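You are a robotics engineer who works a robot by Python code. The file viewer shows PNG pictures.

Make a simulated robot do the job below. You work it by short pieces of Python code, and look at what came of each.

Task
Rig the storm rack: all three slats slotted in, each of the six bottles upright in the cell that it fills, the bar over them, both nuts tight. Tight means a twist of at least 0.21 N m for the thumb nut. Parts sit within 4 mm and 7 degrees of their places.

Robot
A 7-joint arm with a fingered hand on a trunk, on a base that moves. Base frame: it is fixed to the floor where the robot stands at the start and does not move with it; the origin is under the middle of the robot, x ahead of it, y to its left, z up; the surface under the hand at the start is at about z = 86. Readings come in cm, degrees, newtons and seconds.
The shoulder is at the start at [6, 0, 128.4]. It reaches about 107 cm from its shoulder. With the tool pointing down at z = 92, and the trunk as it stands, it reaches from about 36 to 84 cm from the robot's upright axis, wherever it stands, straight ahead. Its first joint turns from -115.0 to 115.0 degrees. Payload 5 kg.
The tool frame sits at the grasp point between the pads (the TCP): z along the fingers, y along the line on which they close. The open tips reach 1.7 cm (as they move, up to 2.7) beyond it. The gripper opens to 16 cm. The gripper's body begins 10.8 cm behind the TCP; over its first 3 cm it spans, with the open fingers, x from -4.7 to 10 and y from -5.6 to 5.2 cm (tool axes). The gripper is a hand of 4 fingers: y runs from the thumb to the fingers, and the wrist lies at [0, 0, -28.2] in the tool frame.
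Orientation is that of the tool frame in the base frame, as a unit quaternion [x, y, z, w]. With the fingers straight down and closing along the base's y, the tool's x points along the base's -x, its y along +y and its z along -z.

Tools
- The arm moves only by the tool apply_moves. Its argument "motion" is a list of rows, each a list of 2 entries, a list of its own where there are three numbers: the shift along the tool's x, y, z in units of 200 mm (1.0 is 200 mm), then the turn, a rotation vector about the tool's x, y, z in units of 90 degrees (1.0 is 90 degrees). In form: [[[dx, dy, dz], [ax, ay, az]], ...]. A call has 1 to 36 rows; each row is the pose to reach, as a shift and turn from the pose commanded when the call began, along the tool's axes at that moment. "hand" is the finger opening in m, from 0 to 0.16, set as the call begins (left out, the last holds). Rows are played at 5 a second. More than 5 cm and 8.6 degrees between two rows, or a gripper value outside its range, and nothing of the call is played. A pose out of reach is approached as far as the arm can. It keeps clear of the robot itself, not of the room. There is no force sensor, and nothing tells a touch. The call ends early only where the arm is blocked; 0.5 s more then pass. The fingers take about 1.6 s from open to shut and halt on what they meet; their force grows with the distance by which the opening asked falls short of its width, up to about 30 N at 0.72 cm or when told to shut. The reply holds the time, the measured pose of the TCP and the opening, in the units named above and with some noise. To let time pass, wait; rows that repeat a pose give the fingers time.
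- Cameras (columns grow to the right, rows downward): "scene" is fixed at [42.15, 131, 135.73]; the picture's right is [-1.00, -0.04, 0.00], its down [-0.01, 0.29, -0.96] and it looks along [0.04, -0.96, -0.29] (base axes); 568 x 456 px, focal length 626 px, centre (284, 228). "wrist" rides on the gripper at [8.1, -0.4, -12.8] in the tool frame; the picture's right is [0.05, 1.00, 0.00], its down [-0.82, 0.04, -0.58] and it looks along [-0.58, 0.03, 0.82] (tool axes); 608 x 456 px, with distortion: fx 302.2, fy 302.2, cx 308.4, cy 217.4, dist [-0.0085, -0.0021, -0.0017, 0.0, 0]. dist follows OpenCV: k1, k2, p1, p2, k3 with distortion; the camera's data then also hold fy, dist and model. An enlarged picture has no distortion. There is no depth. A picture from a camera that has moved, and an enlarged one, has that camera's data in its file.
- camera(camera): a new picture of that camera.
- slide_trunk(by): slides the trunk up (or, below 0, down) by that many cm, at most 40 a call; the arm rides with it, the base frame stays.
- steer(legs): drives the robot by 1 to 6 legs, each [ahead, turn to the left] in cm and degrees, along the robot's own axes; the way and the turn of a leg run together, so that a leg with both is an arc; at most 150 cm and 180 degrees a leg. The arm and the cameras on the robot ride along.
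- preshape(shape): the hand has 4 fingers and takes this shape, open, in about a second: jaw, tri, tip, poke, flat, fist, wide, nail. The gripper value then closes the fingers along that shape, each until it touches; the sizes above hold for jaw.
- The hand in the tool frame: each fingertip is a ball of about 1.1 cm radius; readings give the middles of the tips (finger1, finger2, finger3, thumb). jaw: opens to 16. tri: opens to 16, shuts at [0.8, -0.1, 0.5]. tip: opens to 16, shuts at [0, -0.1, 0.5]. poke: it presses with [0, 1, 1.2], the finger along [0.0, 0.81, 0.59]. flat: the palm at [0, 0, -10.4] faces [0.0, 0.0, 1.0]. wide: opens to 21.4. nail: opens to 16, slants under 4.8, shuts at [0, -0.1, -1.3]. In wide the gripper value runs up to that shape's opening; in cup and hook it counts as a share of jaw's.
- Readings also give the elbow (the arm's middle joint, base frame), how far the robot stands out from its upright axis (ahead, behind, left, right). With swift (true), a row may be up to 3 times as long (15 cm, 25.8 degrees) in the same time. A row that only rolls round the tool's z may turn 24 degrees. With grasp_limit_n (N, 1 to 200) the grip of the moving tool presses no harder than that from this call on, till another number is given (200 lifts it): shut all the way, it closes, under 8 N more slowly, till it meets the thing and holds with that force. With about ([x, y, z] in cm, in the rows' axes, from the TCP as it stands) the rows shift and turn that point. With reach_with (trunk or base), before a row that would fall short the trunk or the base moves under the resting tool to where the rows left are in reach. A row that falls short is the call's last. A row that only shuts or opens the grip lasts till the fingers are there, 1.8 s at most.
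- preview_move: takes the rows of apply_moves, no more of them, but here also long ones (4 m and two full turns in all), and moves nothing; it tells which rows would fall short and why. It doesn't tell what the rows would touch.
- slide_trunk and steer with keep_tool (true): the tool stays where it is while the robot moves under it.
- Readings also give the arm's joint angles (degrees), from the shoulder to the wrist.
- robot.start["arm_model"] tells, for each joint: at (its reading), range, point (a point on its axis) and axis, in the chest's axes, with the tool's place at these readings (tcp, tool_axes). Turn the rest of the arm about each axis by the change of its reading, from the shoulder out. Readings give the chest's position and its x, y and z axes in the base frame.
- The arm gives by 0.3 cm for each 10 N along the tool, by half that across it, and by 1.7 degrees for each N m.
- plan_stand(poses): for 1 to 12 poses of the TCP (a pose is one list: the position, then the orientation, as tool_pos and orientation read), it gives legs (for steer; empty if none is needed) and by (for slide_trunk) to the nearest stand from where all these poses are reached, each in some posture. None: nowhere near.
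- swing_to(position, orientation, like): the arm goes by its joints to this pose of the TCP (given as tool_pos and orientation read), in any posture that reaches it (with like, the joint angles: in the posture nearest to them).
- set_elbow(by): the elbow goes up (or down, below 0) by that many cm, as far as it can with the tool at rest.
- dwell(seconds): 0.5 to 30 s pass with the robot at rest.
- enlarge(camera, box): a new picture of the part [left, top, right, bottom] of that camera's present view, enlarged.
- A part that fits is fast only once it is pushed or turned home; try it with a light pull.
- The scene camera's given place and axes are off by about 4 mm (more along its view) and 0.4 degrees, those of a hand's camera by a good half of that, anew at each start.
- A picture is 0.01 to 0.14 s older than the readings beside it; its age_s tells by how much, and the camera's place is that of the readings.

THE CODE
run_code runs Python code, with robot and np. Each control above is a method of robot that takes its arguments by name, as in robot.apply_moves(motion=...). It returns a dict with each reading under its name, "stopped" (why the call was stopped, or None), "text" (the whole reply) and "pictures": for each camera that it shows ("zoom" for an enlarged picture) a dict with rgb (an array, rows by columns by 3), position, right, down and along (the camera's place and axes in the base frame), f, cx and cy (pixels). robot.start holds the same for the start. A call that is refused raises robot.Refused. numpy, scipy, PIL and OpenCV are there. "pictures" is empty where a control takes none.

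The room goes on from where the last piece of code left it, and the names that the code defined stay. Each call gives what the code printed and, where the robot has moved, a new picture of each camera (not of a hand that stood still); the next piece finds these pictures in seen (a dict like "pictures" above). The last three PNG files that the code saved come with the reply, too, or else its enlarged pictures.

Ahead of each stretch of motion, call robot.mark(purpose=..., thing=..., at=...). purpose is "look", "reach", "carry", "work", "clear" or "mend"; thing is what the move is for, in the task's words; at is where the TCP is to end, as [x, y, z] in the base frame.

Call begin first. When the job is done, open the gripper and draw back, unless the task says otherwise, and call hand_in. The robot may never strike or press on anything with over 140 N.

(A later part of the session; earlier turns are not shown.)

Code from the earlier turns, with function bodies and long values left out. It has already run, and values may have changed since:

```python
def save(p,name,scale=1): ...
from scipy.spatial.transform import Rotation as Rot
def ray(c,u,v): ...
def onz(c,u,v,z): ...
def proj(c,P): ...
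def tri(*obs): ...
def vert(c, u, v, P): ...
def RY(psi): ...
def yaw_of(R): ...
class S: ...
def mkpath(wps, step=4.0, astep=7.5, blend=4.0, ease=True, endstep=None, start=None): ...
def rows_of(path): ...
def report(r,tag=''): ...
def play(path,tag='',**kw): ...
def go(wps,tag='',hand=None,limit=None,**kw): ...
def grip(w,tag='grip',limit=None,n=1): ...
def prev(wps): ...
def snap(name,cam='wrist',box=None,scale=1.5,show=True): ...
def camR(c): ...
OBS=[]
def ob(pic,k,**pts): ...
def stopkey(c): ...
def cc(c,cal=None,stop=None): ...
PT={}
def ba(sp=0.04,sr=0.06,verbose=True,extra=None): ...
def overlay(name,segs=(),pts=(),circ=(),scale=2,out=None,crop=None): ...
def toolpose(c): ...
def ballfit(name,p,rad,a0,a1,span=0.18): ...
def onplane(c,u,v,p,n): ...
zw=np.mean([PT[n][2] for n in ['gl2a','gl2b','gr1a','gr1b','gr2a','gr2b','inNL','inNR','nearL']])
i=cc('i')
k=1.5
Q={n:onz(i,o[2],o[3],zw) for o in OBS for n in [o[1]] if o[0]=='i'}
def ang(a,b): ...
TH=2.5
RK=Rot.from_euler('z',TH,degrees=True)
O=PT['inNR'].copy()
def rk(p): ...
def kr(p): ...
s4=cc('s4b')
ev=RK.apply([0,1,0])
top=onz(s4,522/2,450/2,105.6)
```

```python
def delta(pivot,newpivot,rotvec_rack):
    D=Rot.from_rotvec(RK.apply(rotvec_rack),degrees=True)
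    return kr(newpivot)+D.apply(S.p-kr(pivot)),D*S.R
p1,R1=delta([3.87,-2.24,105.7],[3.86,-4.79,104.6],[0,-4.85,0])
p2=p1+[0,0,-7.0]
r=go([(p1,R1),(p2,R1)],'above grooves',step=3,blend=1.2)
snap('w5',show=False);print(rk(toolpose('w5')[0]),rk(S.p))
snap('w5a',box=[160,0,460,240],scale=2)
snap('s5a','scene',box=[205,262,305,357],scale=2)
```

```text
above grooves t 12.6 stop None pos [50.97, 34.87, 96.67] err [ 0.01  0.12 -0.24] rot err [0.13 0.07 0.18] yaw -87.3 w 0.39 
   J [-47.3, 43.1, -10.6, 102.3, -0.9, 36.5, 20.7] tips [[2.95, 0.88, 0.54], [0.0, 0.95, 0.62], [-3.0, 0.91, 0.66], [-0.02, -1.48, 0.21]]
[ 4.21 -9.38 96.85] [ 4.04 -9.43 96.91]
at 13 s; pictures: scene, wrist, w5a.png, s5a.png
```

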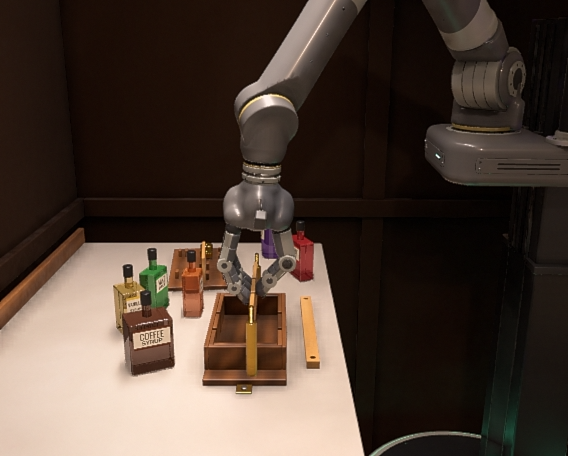

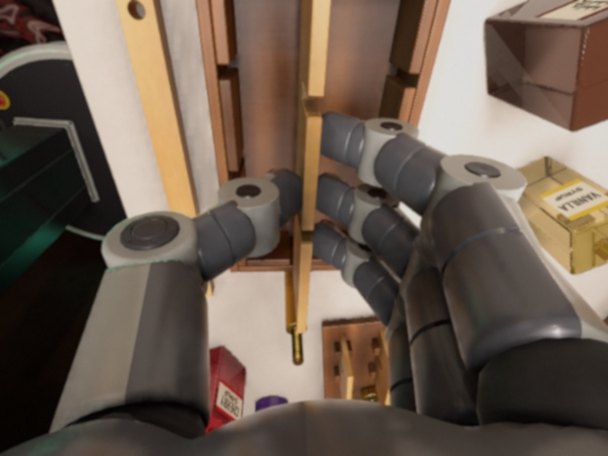

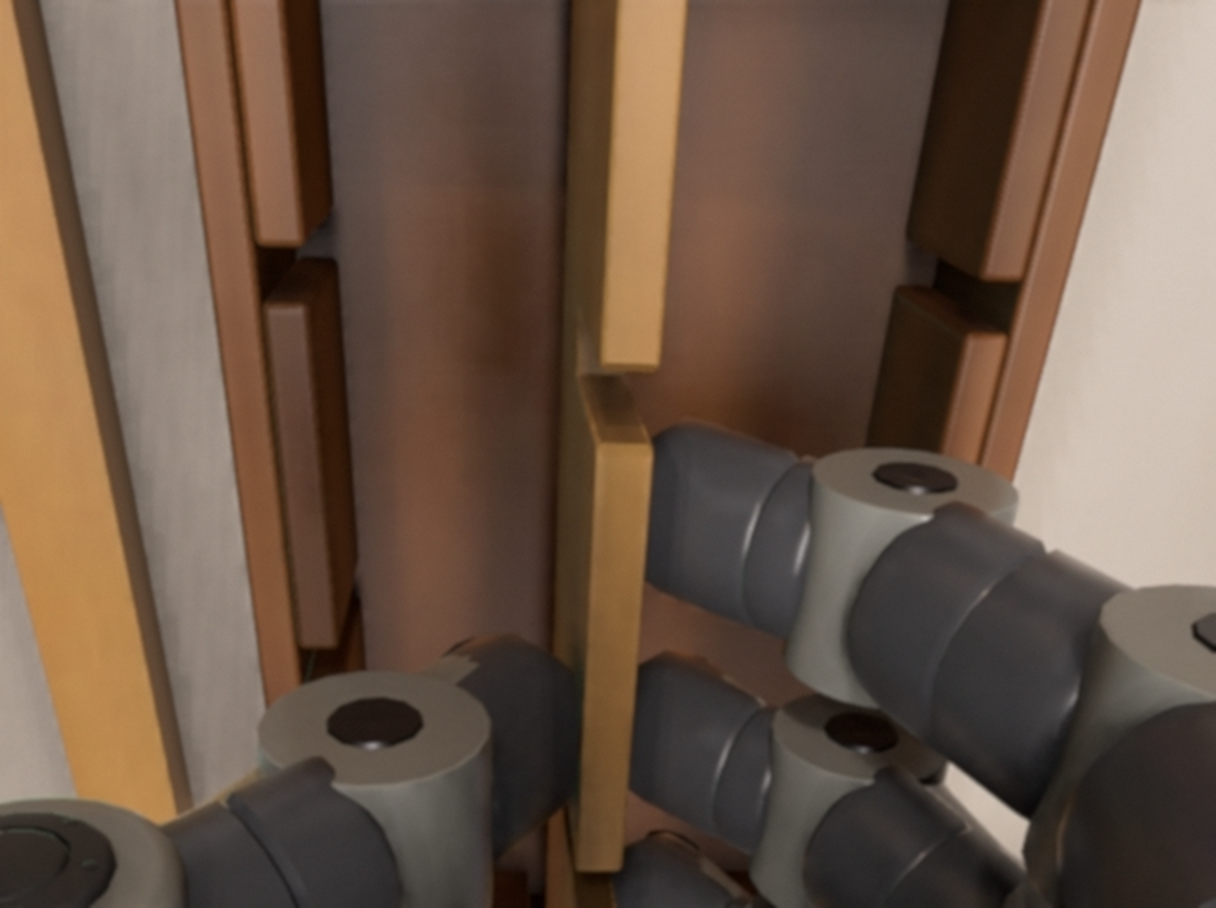

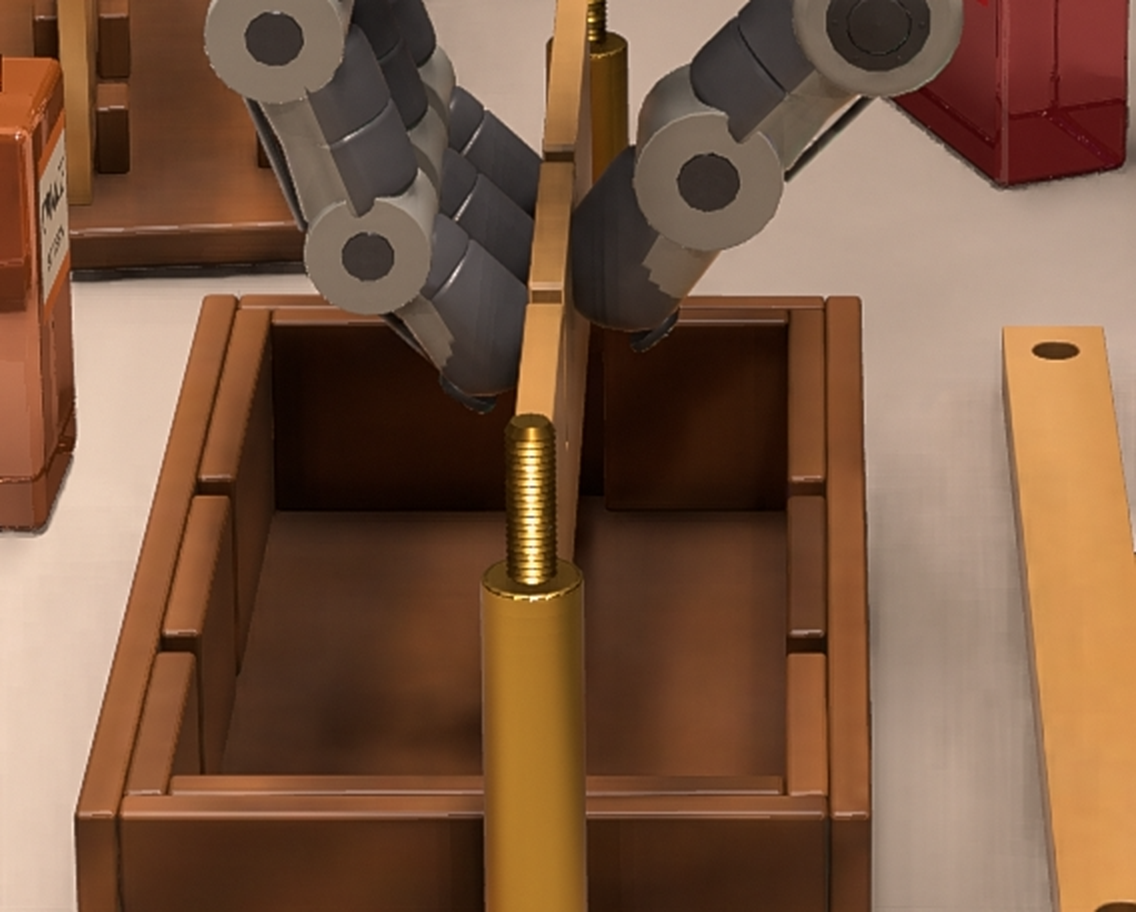

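```python
ob('w5a',2,gr2b=(301,246),gr2a=(304,304),gr1b=(333,646),gl2b=(985,277),gl2a=(968,332),J2n=(630,367),J2f=(623,444),J1n=(598,871))
ob('s5a',2,J2f=(546,289),J2n=(544,304),J1n=(558,163))
snap('w5b',box=[210,220,390,380],scale=2)
ba(sp=0.07,sr=0.08,verbose=False)
O=PT['inNR'].copy();O[2]=0
for n in ['J2n','J2f','J1n','gr2b','gr2a','gl2b','gl2a','gr1b','gr1a','inNL']: print(n,rk(PT[n]))
i=cc('i');print([rk(onz(i,u/1.5,134/1.5,PT['gr2b'][2])) for u in (467,501)])
```

```text
cost 30.937359038745697 n 106 
wrist [-0.22  0.17  0.33 -0.04  0.04 -0.15] [0.1  0.16 0.22 0.13 0.12 0.13] 
scene [-0.06 -0.45 -0.19  0.01  0.22  0.09] [0.23 0.3  0.42 0.12 0.1  0.14]
big [('w4b', 'nutA', array([4.3, 0.7]))]
J2n [ 3.98 -4.35 97.65]
J2f [ 3.97 -5.13 97.59]
J1n [  4.   -10.62  97.66]
gr2b [-0.02 -4.41 91.31]
gr2a [-0.03 -5.15 91.3 ]
gl2b [ 9.94 -4.38 91.38]
gl2a [ 9.87 -5.15 91.36]
gr1b [ -0.04 -10.63  91.32]
gr1a [ -0.02 -11.34  91.32]
inNL [ 9.86  0.02 91.33]
[array([  4.23, -18.5 ,  91.31]), array([  3.5 , -18.49,  91.31])]
at 13 s; pictures: w5b.png
```

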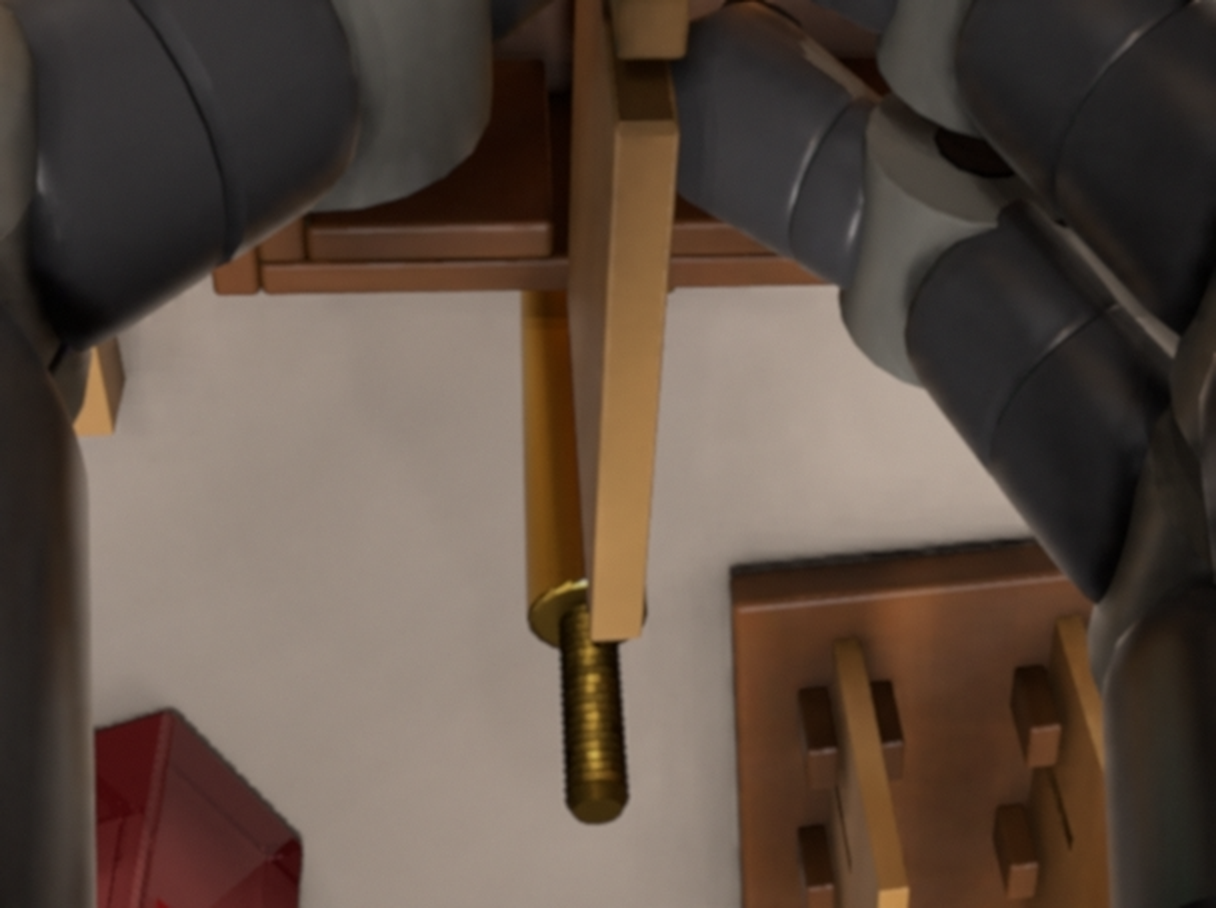

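```python
w=cc('w5b');print('far top',rk(onz(w,616/2,639/2,97.65)),'groove edge',rk(onz(w,550/2,230/2,91.32)),'far bottom corner',rk(onz(w,568/2,290/2,91.95)))
ob('w5b',2,farR=(215,293),postF=(600,806),st3=(734,610),c1near=(893,890));ob('b',1,postF=(561,205));ob('h',1.5,postF=(223,419))
pa=S.p+RK.apply([-0.12,-0.03,-0.2]);pb=pa+[0,0,-1.15]
r=play([(pa,S.R),((pa+pb)/2,S.R),(pb,S.R)],'start in')
snap('w6',show=False);print(rk(toolpose('w6')[0]),rk(S.p))
snap('w6b',box=[210,220,390,380],scale=2)
snap('s6a','scene',box=[205,262,305,357],scale=2)
```

```text
far top [  4.08 -19.14  97.65] groove edge [  3.51 -18.66  91.32] far bottom corner [  3.76 -19.24  91.95]
start in t 13.4 stop None pos [50.95, 34.75, 95.37] err [ 0.11  0.03 -0.19] rot err [0.05 0.15 0.18] yaw -87.3 w 0.39 
   J [-47.1, 44.5, -10.2, 102.3, -0.3, 34.8, 21.1] tips [[2.95, 0.88, 0.54], [0.0, 0.95, 0.62], [-3.0, 0.91, 0.66], [-0.02, -1.48, 0.21]]
[ 4.07 -9.38 95.37] [ 3.94 -9.4  95.56]
at 13 s; pictures: scene, wrist, w6b.png, s6a.png
```

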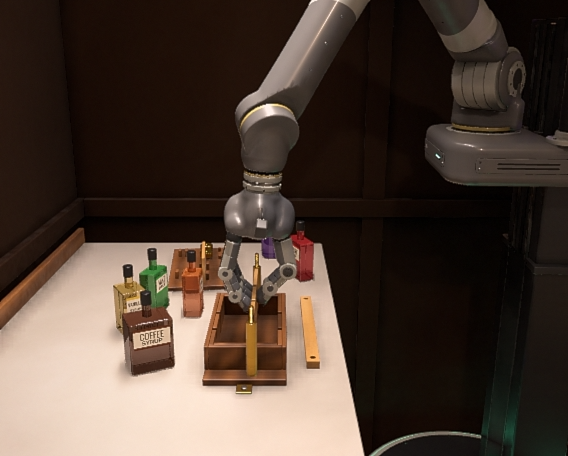

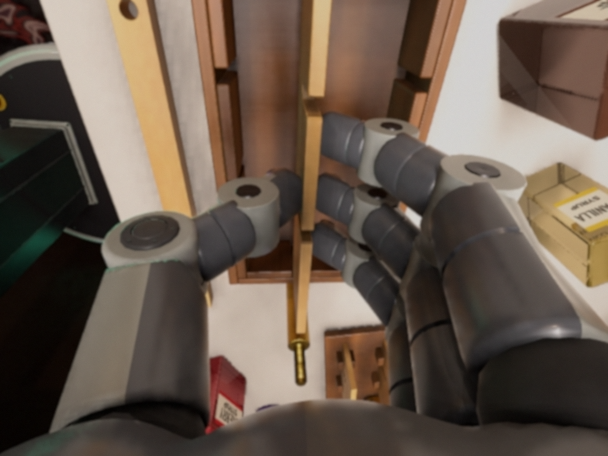

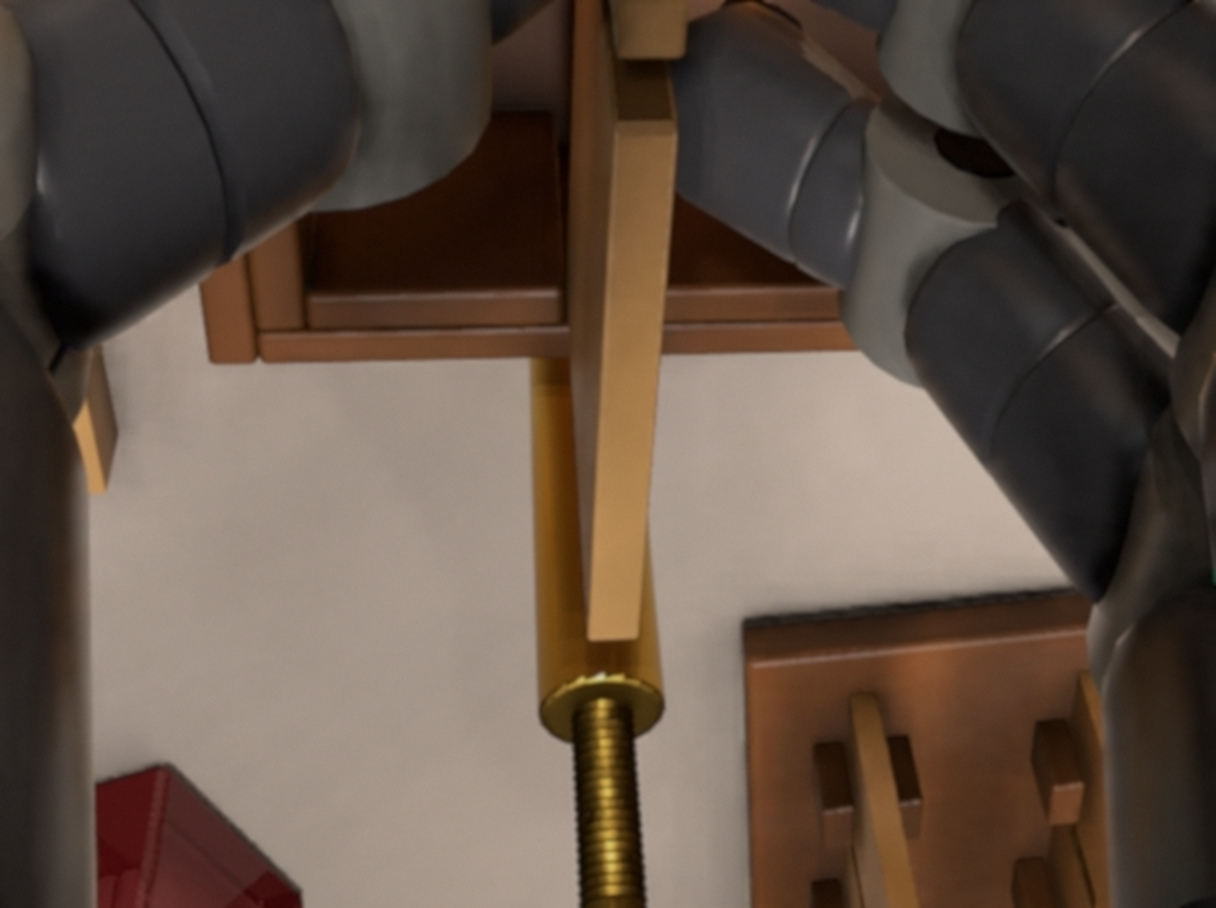

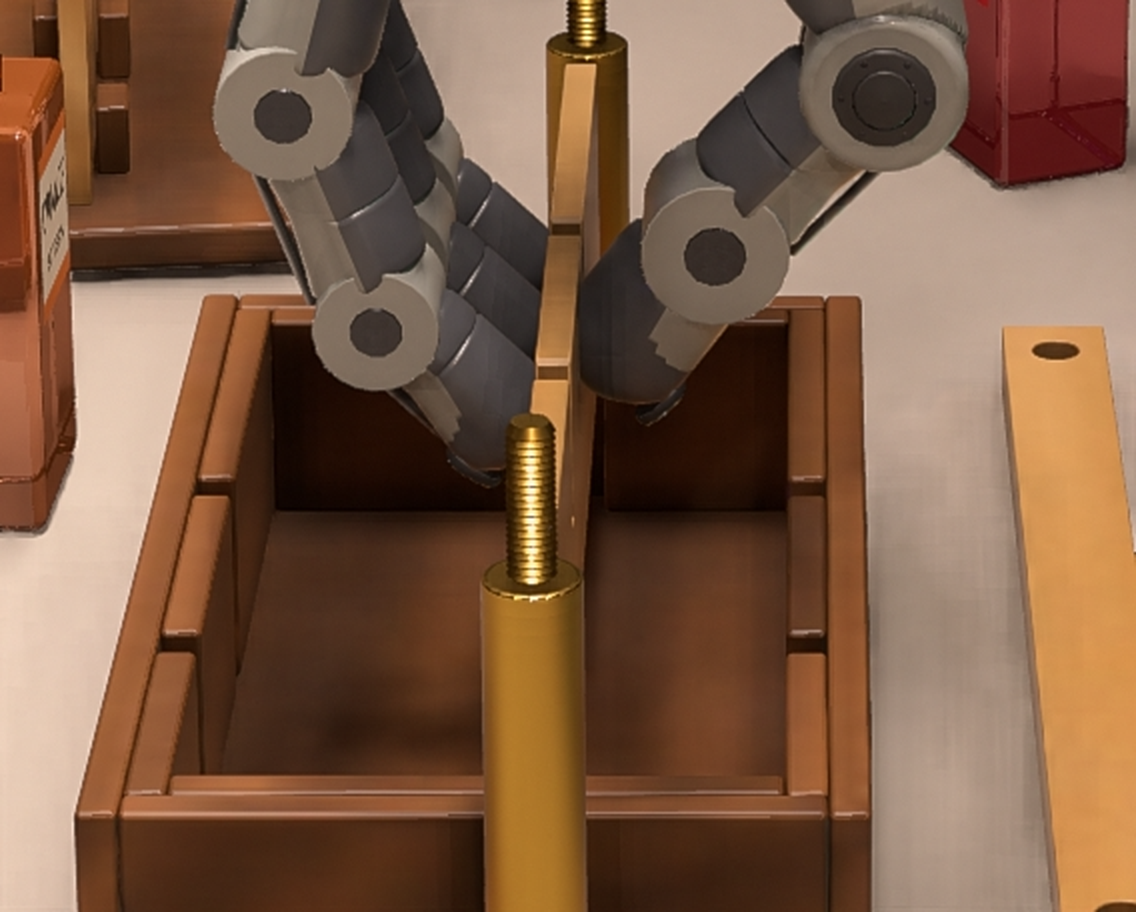

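```python
robot.mark(purpose='carry',thing='long slat',at=list(S.p+[0,0,-3.55]))
r=go([(S.p+RK.apply([-0.03,0,-3.55]),S.R)],'home',step=1.2)
snap('w7',show=False);print(rk(toolpose('w7')[0]),rk(S.p))
snap('w7b',box=[210,220,390,380],scale=2)
snap('s7a','scene',box=[205,262,305,357],scale=2)
```

```text
home t 14.8 stop None pos [50.88, 34.74, 91.88] err [ 0.07  0.02 -0.13] rot err [ 0.05 -0.02  0.1 ] yaw -87.4 w 0.39 
   J [-46.4, 48.3, -9.3, 101.6, 1.3, 31.0, 21.9] tips [[2.95, 0.88, 0.54], [0.0, 0.95, 0.62], [-3.0, 0.91, 0.66], [-0.02, -1.48, 0.21]]
[ 3.92 -9.38 91.96] [ 3.91 -9.4  92.01]
at 15 s; pictures: scene, wrist, w7b.png, s7a.png
```

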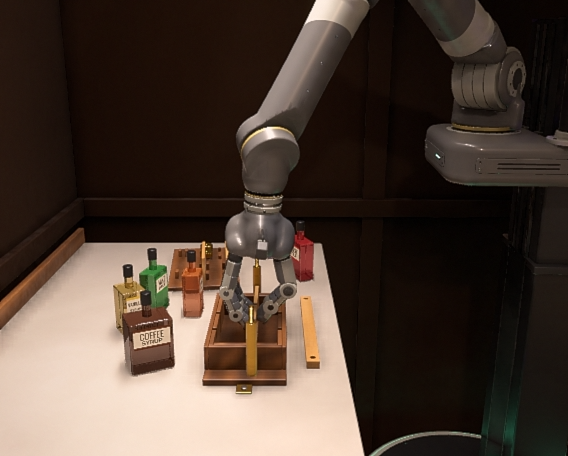

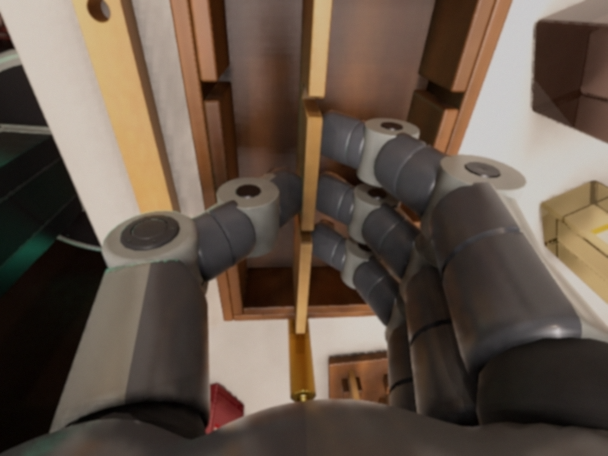

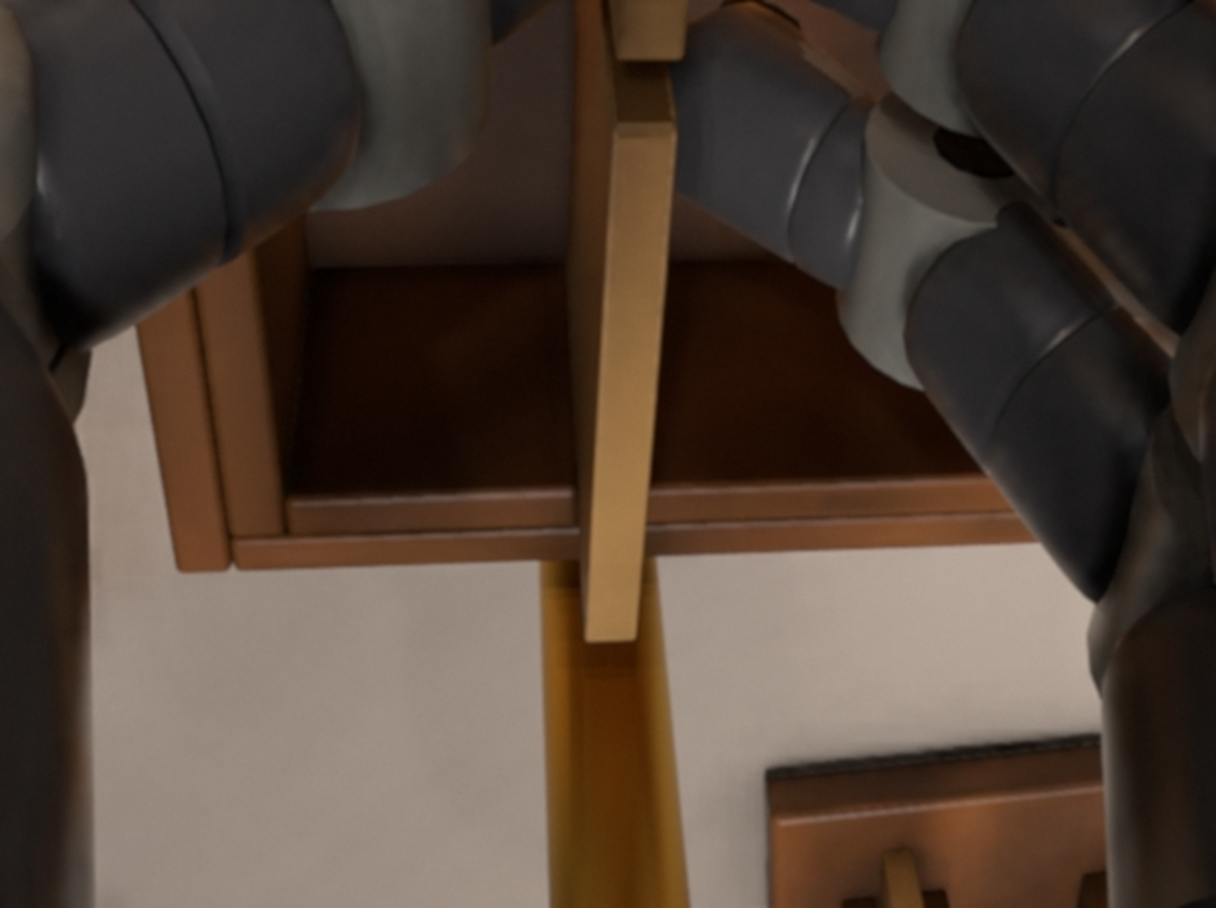

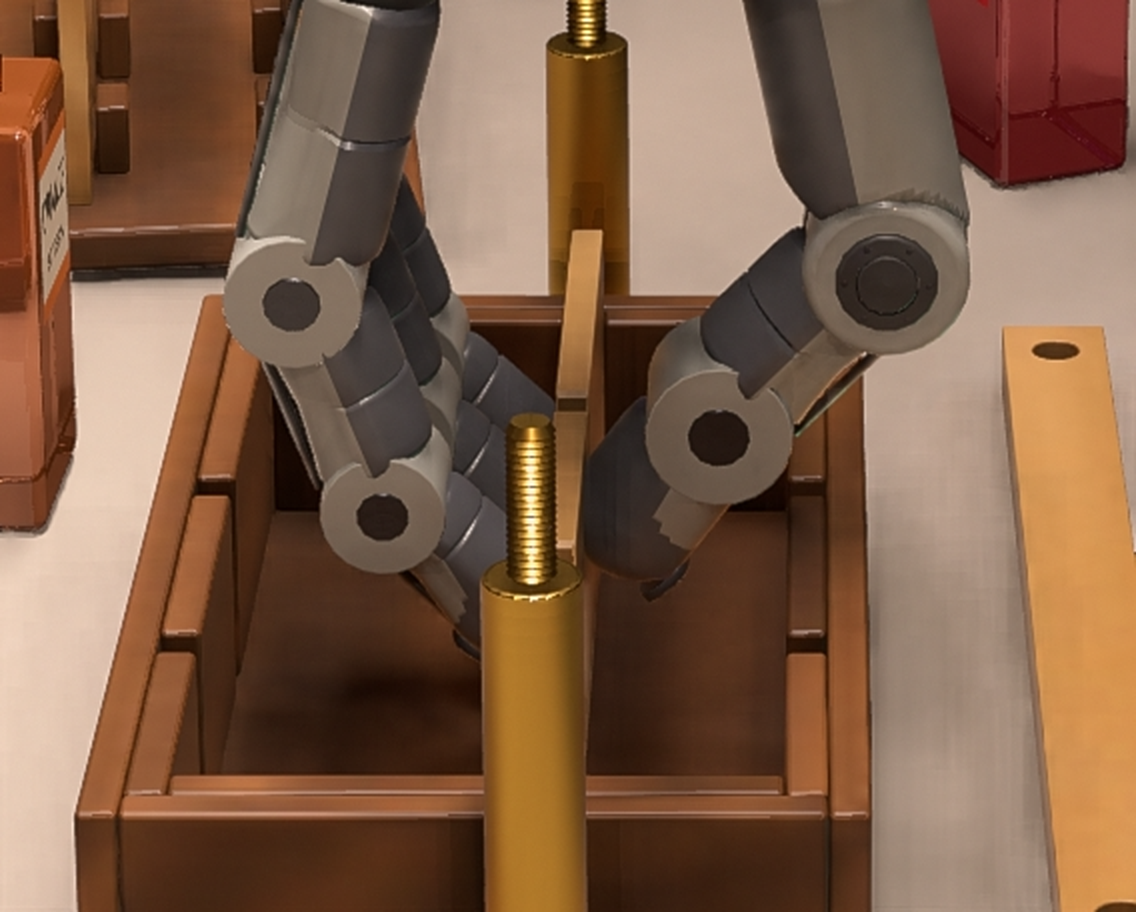

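```python
s7=cc('s7a');print('far top',rk(onplane(s7,586/2,231/2,kr([0,-19.15,0]),ev)))
robot.mark(purpose='clear',thing='long slat',at=[53.5,27,108])
r=grip(2.2,'release')
r=go([(S.p+[0,0,11],S.R),([53.5,27,108],RY(-85))],'up',blend=5)
robot.mark(purpose='reach',thing='first cross slat',at=[59.4,3.6,92.2])
r=robot.preshape(shape='tip');report(r,'tip')
snap('w8',show=False)
snap('s8a','scene',box=[160,110,340,320],scale=2)
```

```text
far top [  3.85 -19.15  92.91]
release t 16.0 stop None pos [50.9, 34.77, 91.73] err [ 0.09  0.05 -0.28] rot err [0.21 0.15 0.11] yaw -87.4 w 2.14 
   J [-46.4, 48.5, -9.2, 101.5, 1.3, 30.9, 21.9] tips [[2.98, 2.17, 0.67], [0.01, 2.21, 0.54], [-2.94, 2.03, 0.57], [-0.02, -2.39, 0.4]]
up t 17.9 stop None pos [53.5, 27.12, 107.82] err [ 0.    0.12 -0.18] rot err [-0.16 -0.01  0.03] yaw -85.0 w 2.15 
   J [-38.1, 31.3, -10.6, 102.3, -7.1, 55.0, 4.3] tips [[2.98, 2.17, 0.67], [0.01, 2.21, 0.54], [-2.94, 2.03, 0.57], [-0.02, -2.39, 0.4]]
tip t 18.8 stop None pos [53.53, 27.14, 107.79] err [ 0.03  0.14 -0.21] rot err [-0.32 -0.01 -0.06] yaw -85.1 w 16.0 
   J [-38.3, 31.4, -10.7, 102.2, -7.2, 55.1, 4.5] tips [[2.99, 12.03, -1.22], [-0.01, 8.91, 0.65], [-3.02, 12.04, -1.19], [0.01, -8.9, 0.67]]
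at 19 s; pictures: scene, wrist, s8a.png
```

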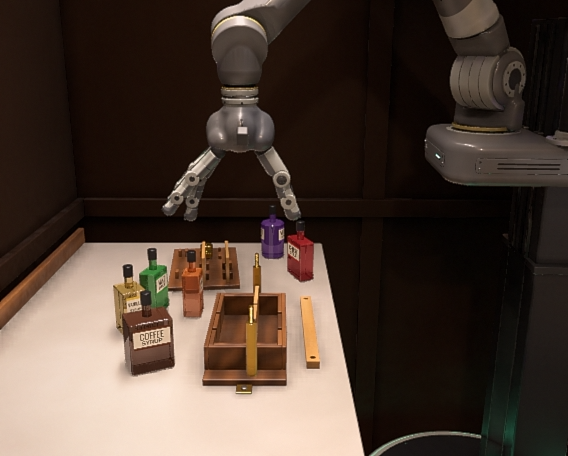

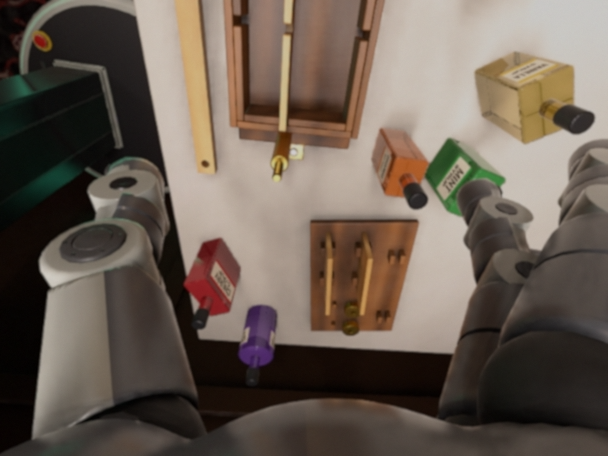

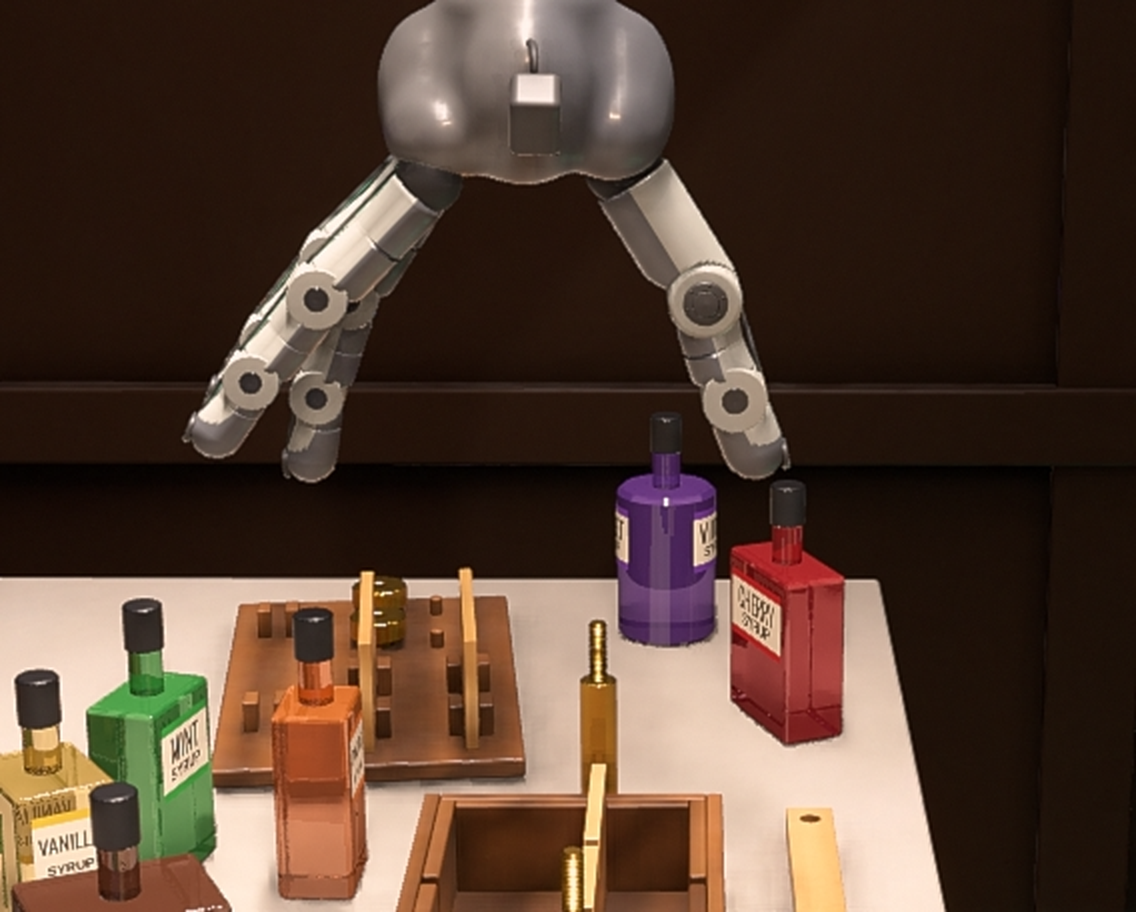

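```python
def intool(pic,wp,u,v,x,k=2):
    p,R=toolpose(wp);q=onplane(cc(pic),u/k,v/k,p+R.apply([x,0,0]),R.apply([1,0,0]));return R.inv().apply(q-p)
print('closed',[intool('s3a','w3',*a) for a in [(343,140,4.15),(312,351,4.15),(384,475,4.15),(615,125,1.3),(673,312,1.4),(586,414,1.3)]])
print('3.5',[intool('s1a','w1',*a) for a in [(424,160,4.15),(374,301,4.15),(412,393,4.15),(610,155,1.3),(671,277,1.4),(621,360,1.3)]])
print('open',[intool('s8a','w8',*a) for a in [(430,182,4.15),(316,300,4.15),(250,383,4.15),(315,398,1.15),(632,180,1.3),(704,302,1.4),(735,401,1.3)]])
snap('w8a',box=[180,0,420,200],scale=2)
snap('w8b',box=[360,30,608,230],scale=2)
snap('w8c',box=[170,200,430,400],scale=2)
```

```text
closed [array([  4.15,   3.46, -11.04]), array([ 4.15,  4.65, -4.97]), array([ 4.15,  2.86, -1.24]), array([  1.3 ,  -3.9 , -10.54]), array([ 1.4 , -5.33, -4.98]), array([ 1.3 , -2.73, -1.95])]
3.5 [array([  4.15,   3.45, -10.98]), array([ 4.15,  5.79, -5.2 ]), array([ 4.15,  4.49, -1.29]), array([  1.3 ,  -3.92, -10.56]), array([ 1.4 , -6.26, -5.35]), array([ 1.3 , -4.03, -1.79])]
open [array([  4.15,   3.44, -10.89]), array([ 4.15,  7.83, -6.48]), array([ 4.15, 10.44, -3.31]), array([ 1.15,  8.33, -1.92]), array([  1.3 ,  -4.09, -10.39]), array([ 1.4 , -6.84, -5.62]), array([ 1.3 , -8.05, -1.62])]
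at 19 s; pictures: w8a.png, w8b.png, w8c.png
```

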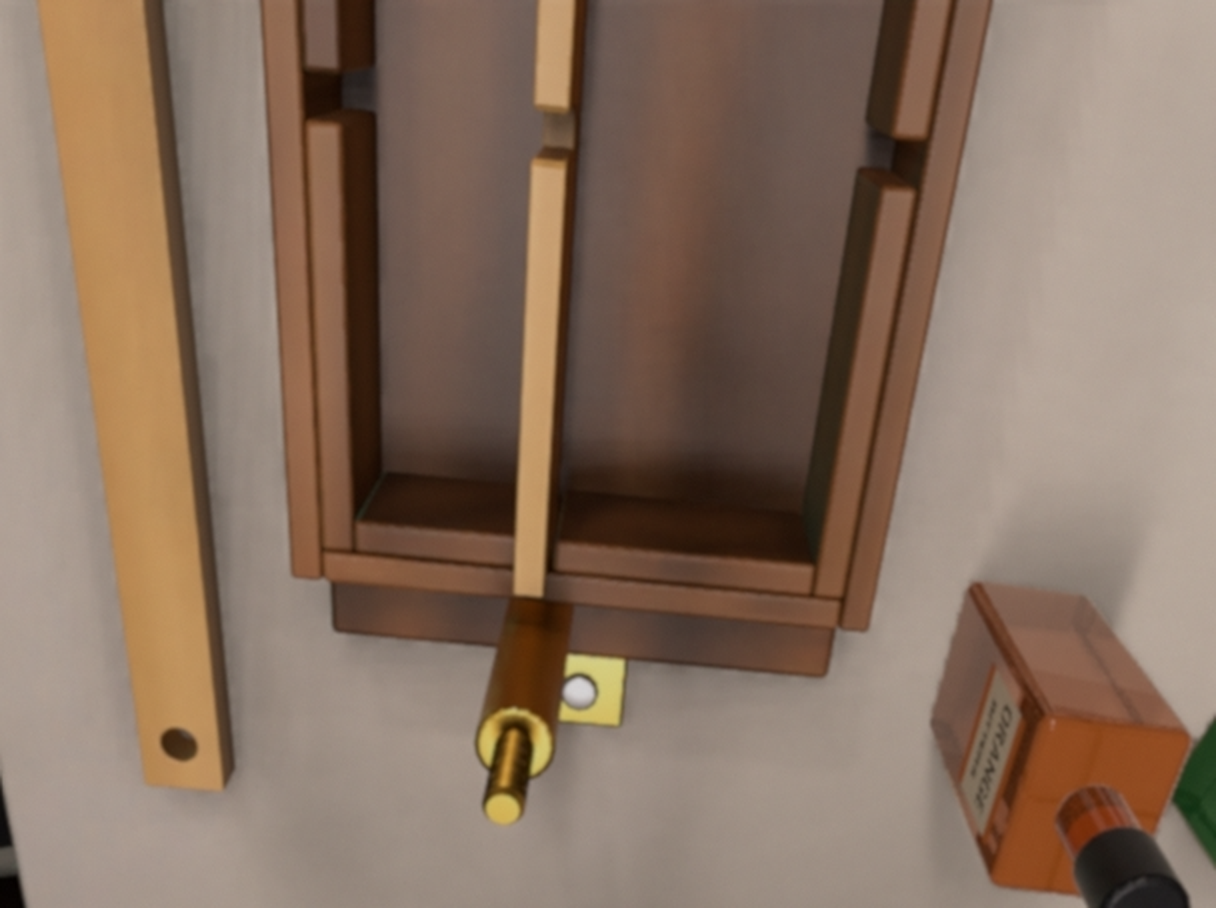

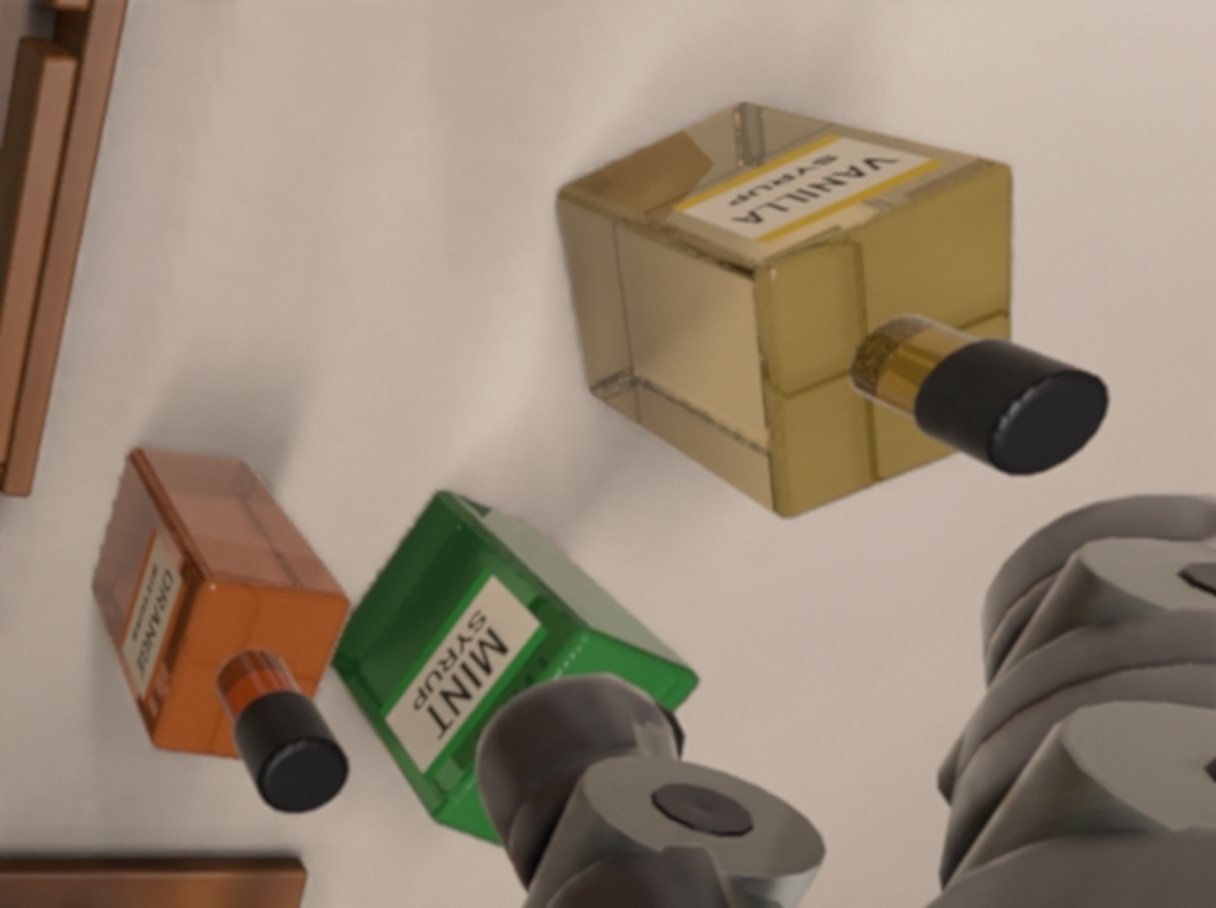

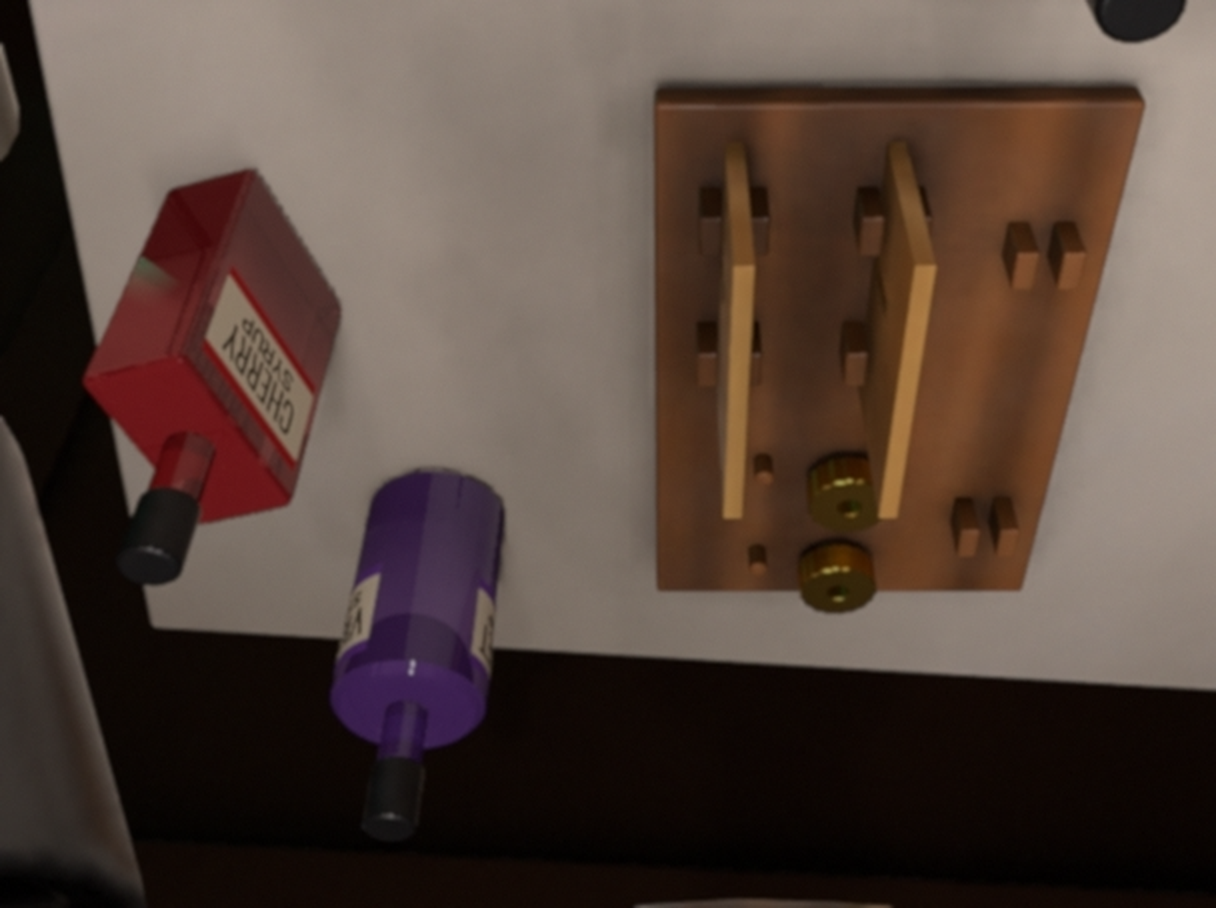

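```python
OBS[:]=[o for o in OBS if not(o[0]=='w4b' and o[1]=='nutA')]
ob('w8a',2,gr1b=(337,68),gr1a=(339,120),gl1b=(892,136),gl1a=(881,186),farR=(293,577),farL=(867,630),holeF=(179,744),postF=(503,807),inFR=(357,522),inFL=(814,566))
ob('w8b',2,vacap=(1049,420),orcap=(303,773))
ob('w8c',2,c1near=(743,265),c1far=(732,518),c2near=(925,265),c2far=(888,518),nutA=(851,510),nutB=(838,594),st3=(657,105),st1=(658,590),st2=(1020,590),chcap=(150,563),vcap=(389,821),peg1=(765,476),peg2=(758,566))
ob('w7b',2,farR=(179,572),inFR=(288,497),st3=(771,821))
ba(sp=0.07,sr=0.08)
O=PT['inNR'].copy();O[2]=0
for n in ['gr2b','gr2a','gl2b','gl2a','gr1b','gr1a','gl1b','gl1a','inNL','inFR','farR','farL','nearL','postF']: print(n,rk(PT[n]))
print(np.linalg.norm(PT['c1near']-PT['c1far']),np.linalg.norm(PT['c2near']-PT['c2far']),ang(PT['c1far'],PT['c1near']),ang(PT['c2far'],PT['c2near']))
```

```text
cost 35.74692077374933 n 143 
wrist [-0.2   0.15  0.32 -0.06  0.01 -0.18] [0.09 0.15 0.21 0.11 0.1  0.11] 
scene [ 0.04 -0.37 -0.16  0.05  0.18  0.02] [0.22 0.28 0.31 0.11 0.09 0.12]
 stop (np.float64(40.8), np.float64(-19.89), np.float64(132.14)) [ 0.02  0.01 -0.05 -0.    0.02  0.03]
 stop (np.float64(48.97), np.float64(42.7), np.float64(104.76)) [ 0.09  0.01  0.02 -0.01 -0.03  0.06]
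 stop (np.float64(49.29), np.float64(42.79), np.float64(109.64)) [-0.04  0.   -0.09  0.04 -0.01 -0.02]
 stop (np.float64(50.04), np.float64(45.35), np.float64(117.62)) [-0.05 -0.02  0.06 -0.01  0.03  0.1 ]
 stop (np.float64(52.39), np.float64(35.15), np.float64(120.66)) [ 0.01  0.08  0.02 -0.01  0.02 -0.08]
 stop (np.float64(68.61), np.float64(8.04), np.float64(104.79)) [-0.01 -0.09  0.06 -0.05  0.   -0.01]
 stop (np.float64(68.76), np.float64(7.98), np.float64(115.81)) [-0.01  0.   -0.03  0.   -0.01 -0.05]
  H1f [ 50.73  35.13 105.58] [0.1  0.13 0.25]
  H1n [ 50.72  35.86 105.6 ] [0.1  0.13 0.25]
  H2f [ 50.43  41.45 105.6 ] [0.1  0.11 0.24]
  H2n [ 50.41  42.23 105.67] [0.1  0.11 0.24]
  Hfar [ 51.12  27.34 105.65] [0.09 0.21 0.26]
  J1n [50.91 33.47 97.64] [0.1  0.13 0.25]
  J2f [50.63 38.97 97.57] [0.1  0.11 0.25]
  J2n [50.61 39.74 97.63] [0.1  0.11 0.25]
  Lfar [71.43 -9.74 92.89] [0.08 0.09 0.27]
  Ln1f [70.32 -2.16 92.89] [0.08 0.09 0.28]
  Ln1n [70.22 -1.38 92.92] [0.08 0.08 0.28]
  Ln2f [69.41  4.   93.01] [0.08 0.08 0.28]
  Ln2n [69.29  4.83 92.96] [0.08 0.08 0.28]
  c1far [60.14 -1.51 92.9 ] [0.08 0.08 0.26]
  c1near [58.47  9.47 92.87] [0.09 0.15 0.27]
  c2far [65.08 -0.75 92.9 ] [0.08 0.08 0.26]
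  c2near [63.42 10.21 92.89] [0.09 0.15 0.27]
  chcap [43.48  1.74 98.48] [0.09 0.11 0.26]
  cocap [66.9  42.27 98.68] [0.11 0.11 0.25]
  farL [58.56 24.54 91.26] [0.09 0.11 0.26]
  farR [45.97 23.93 91.2 ] [0.09 0.12 0.25]
  gl1a [56.84 32.89 91.27] [0.09 0.11 0.25]
  gl1b [56.83 33.68 91.31] [0.09 0.11 0.25]
  gl2a [56.53 39.21 91.34] [0.1  0.11 0.25]
  gl2b [56.57 39.98 91.36] [0.1  0.11 0.25]
  gr1a [46.9  32.54 91.28] [0.1  0.11 0.25]
  gr1b [46.86 33.31 91.33] [0.1  0.11 0.25]
  gr2a [46.63 38.77 91.3 ] [0.1  0.12 0.25]
  gr2b [46.61 39.52 91.3 ] [0.1  0.11 0.25]
  holeF [42.2  17.65 87.49] [0.1  0.12 0.25]
  holeN [40.96 41.36 87.55] [0.11 0.12 0.25]
  inFR [47.32 25.29 91.15] [0.09 0.12 0.25]
  inNL [56.29 44.37 91.31] [0.1  0.11 0.25]
  inNR [46.44 43.92 91.28] [0.11 0.12 0.25]
  nearL [57.57 45.77 91.31] [0.1  0.11 0.25]
  nutA [65.42 -5.51 89.01] [0.08 0.09 0.27]
  nutB [ 66.14 -10.71  88.98] [0.08 0.09 0.27]
  orcap [63.39 22.53 98.62] [0.09 0.12 0.26]
  peg1 [62.22 -5.2  88.11] [0.08 0.09 0.27]
  peg2 [ 63.02 -10.67  88.11] [0.09 0.09 0.28]
  postF [51.28 22.98 98.54] [0.09 0.12 0.25]
  st1 [ 59.6  -14.07  87.2 ] [0.09 0.09 0.28]
  st2 [ 74.25 -11.89  87.21] [0.08 0.09 0.28]
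  st3 [55.89 10.38 87.17] [0.09 0.15 0.27]
  vacap [72.9  30.7  98.68] [0.1  0.1  0.25]
  vcap [ 50.25 -11.54  98.41] [0.09 0.09 0.26]
big []
gr2b [-0.02 -4.4  91.3 ]
gr2a [-0.03 -5.15 91.3 ]
gl2b [ 9.94 -4.38 91.36]
gl2a [ 9.88 -5.14 91.34]
gr1b [ -0.04 -10.62  91.33]
gr1a [ -0.03 -11.39  91.28]
gl1b [  9.93 -10.68  91.31]
gl1a [  9.91 -11.47  91.27]
inNL [ 9.86  0.02 91.31]
inFR [  0.06 -18.64  91.15]
farR [ -1.34 -19.94  91.2 ]
farL [ 11.26 -19.89  91.26]
nearL [11.2   1.36 91.31]
postF [  3.92 -21.13  98.54]
11.101968158555263 11.080754839241884 8.669486669008124 8.585819686930243
at 19 s; pictures: none, as the robot has not moved
```

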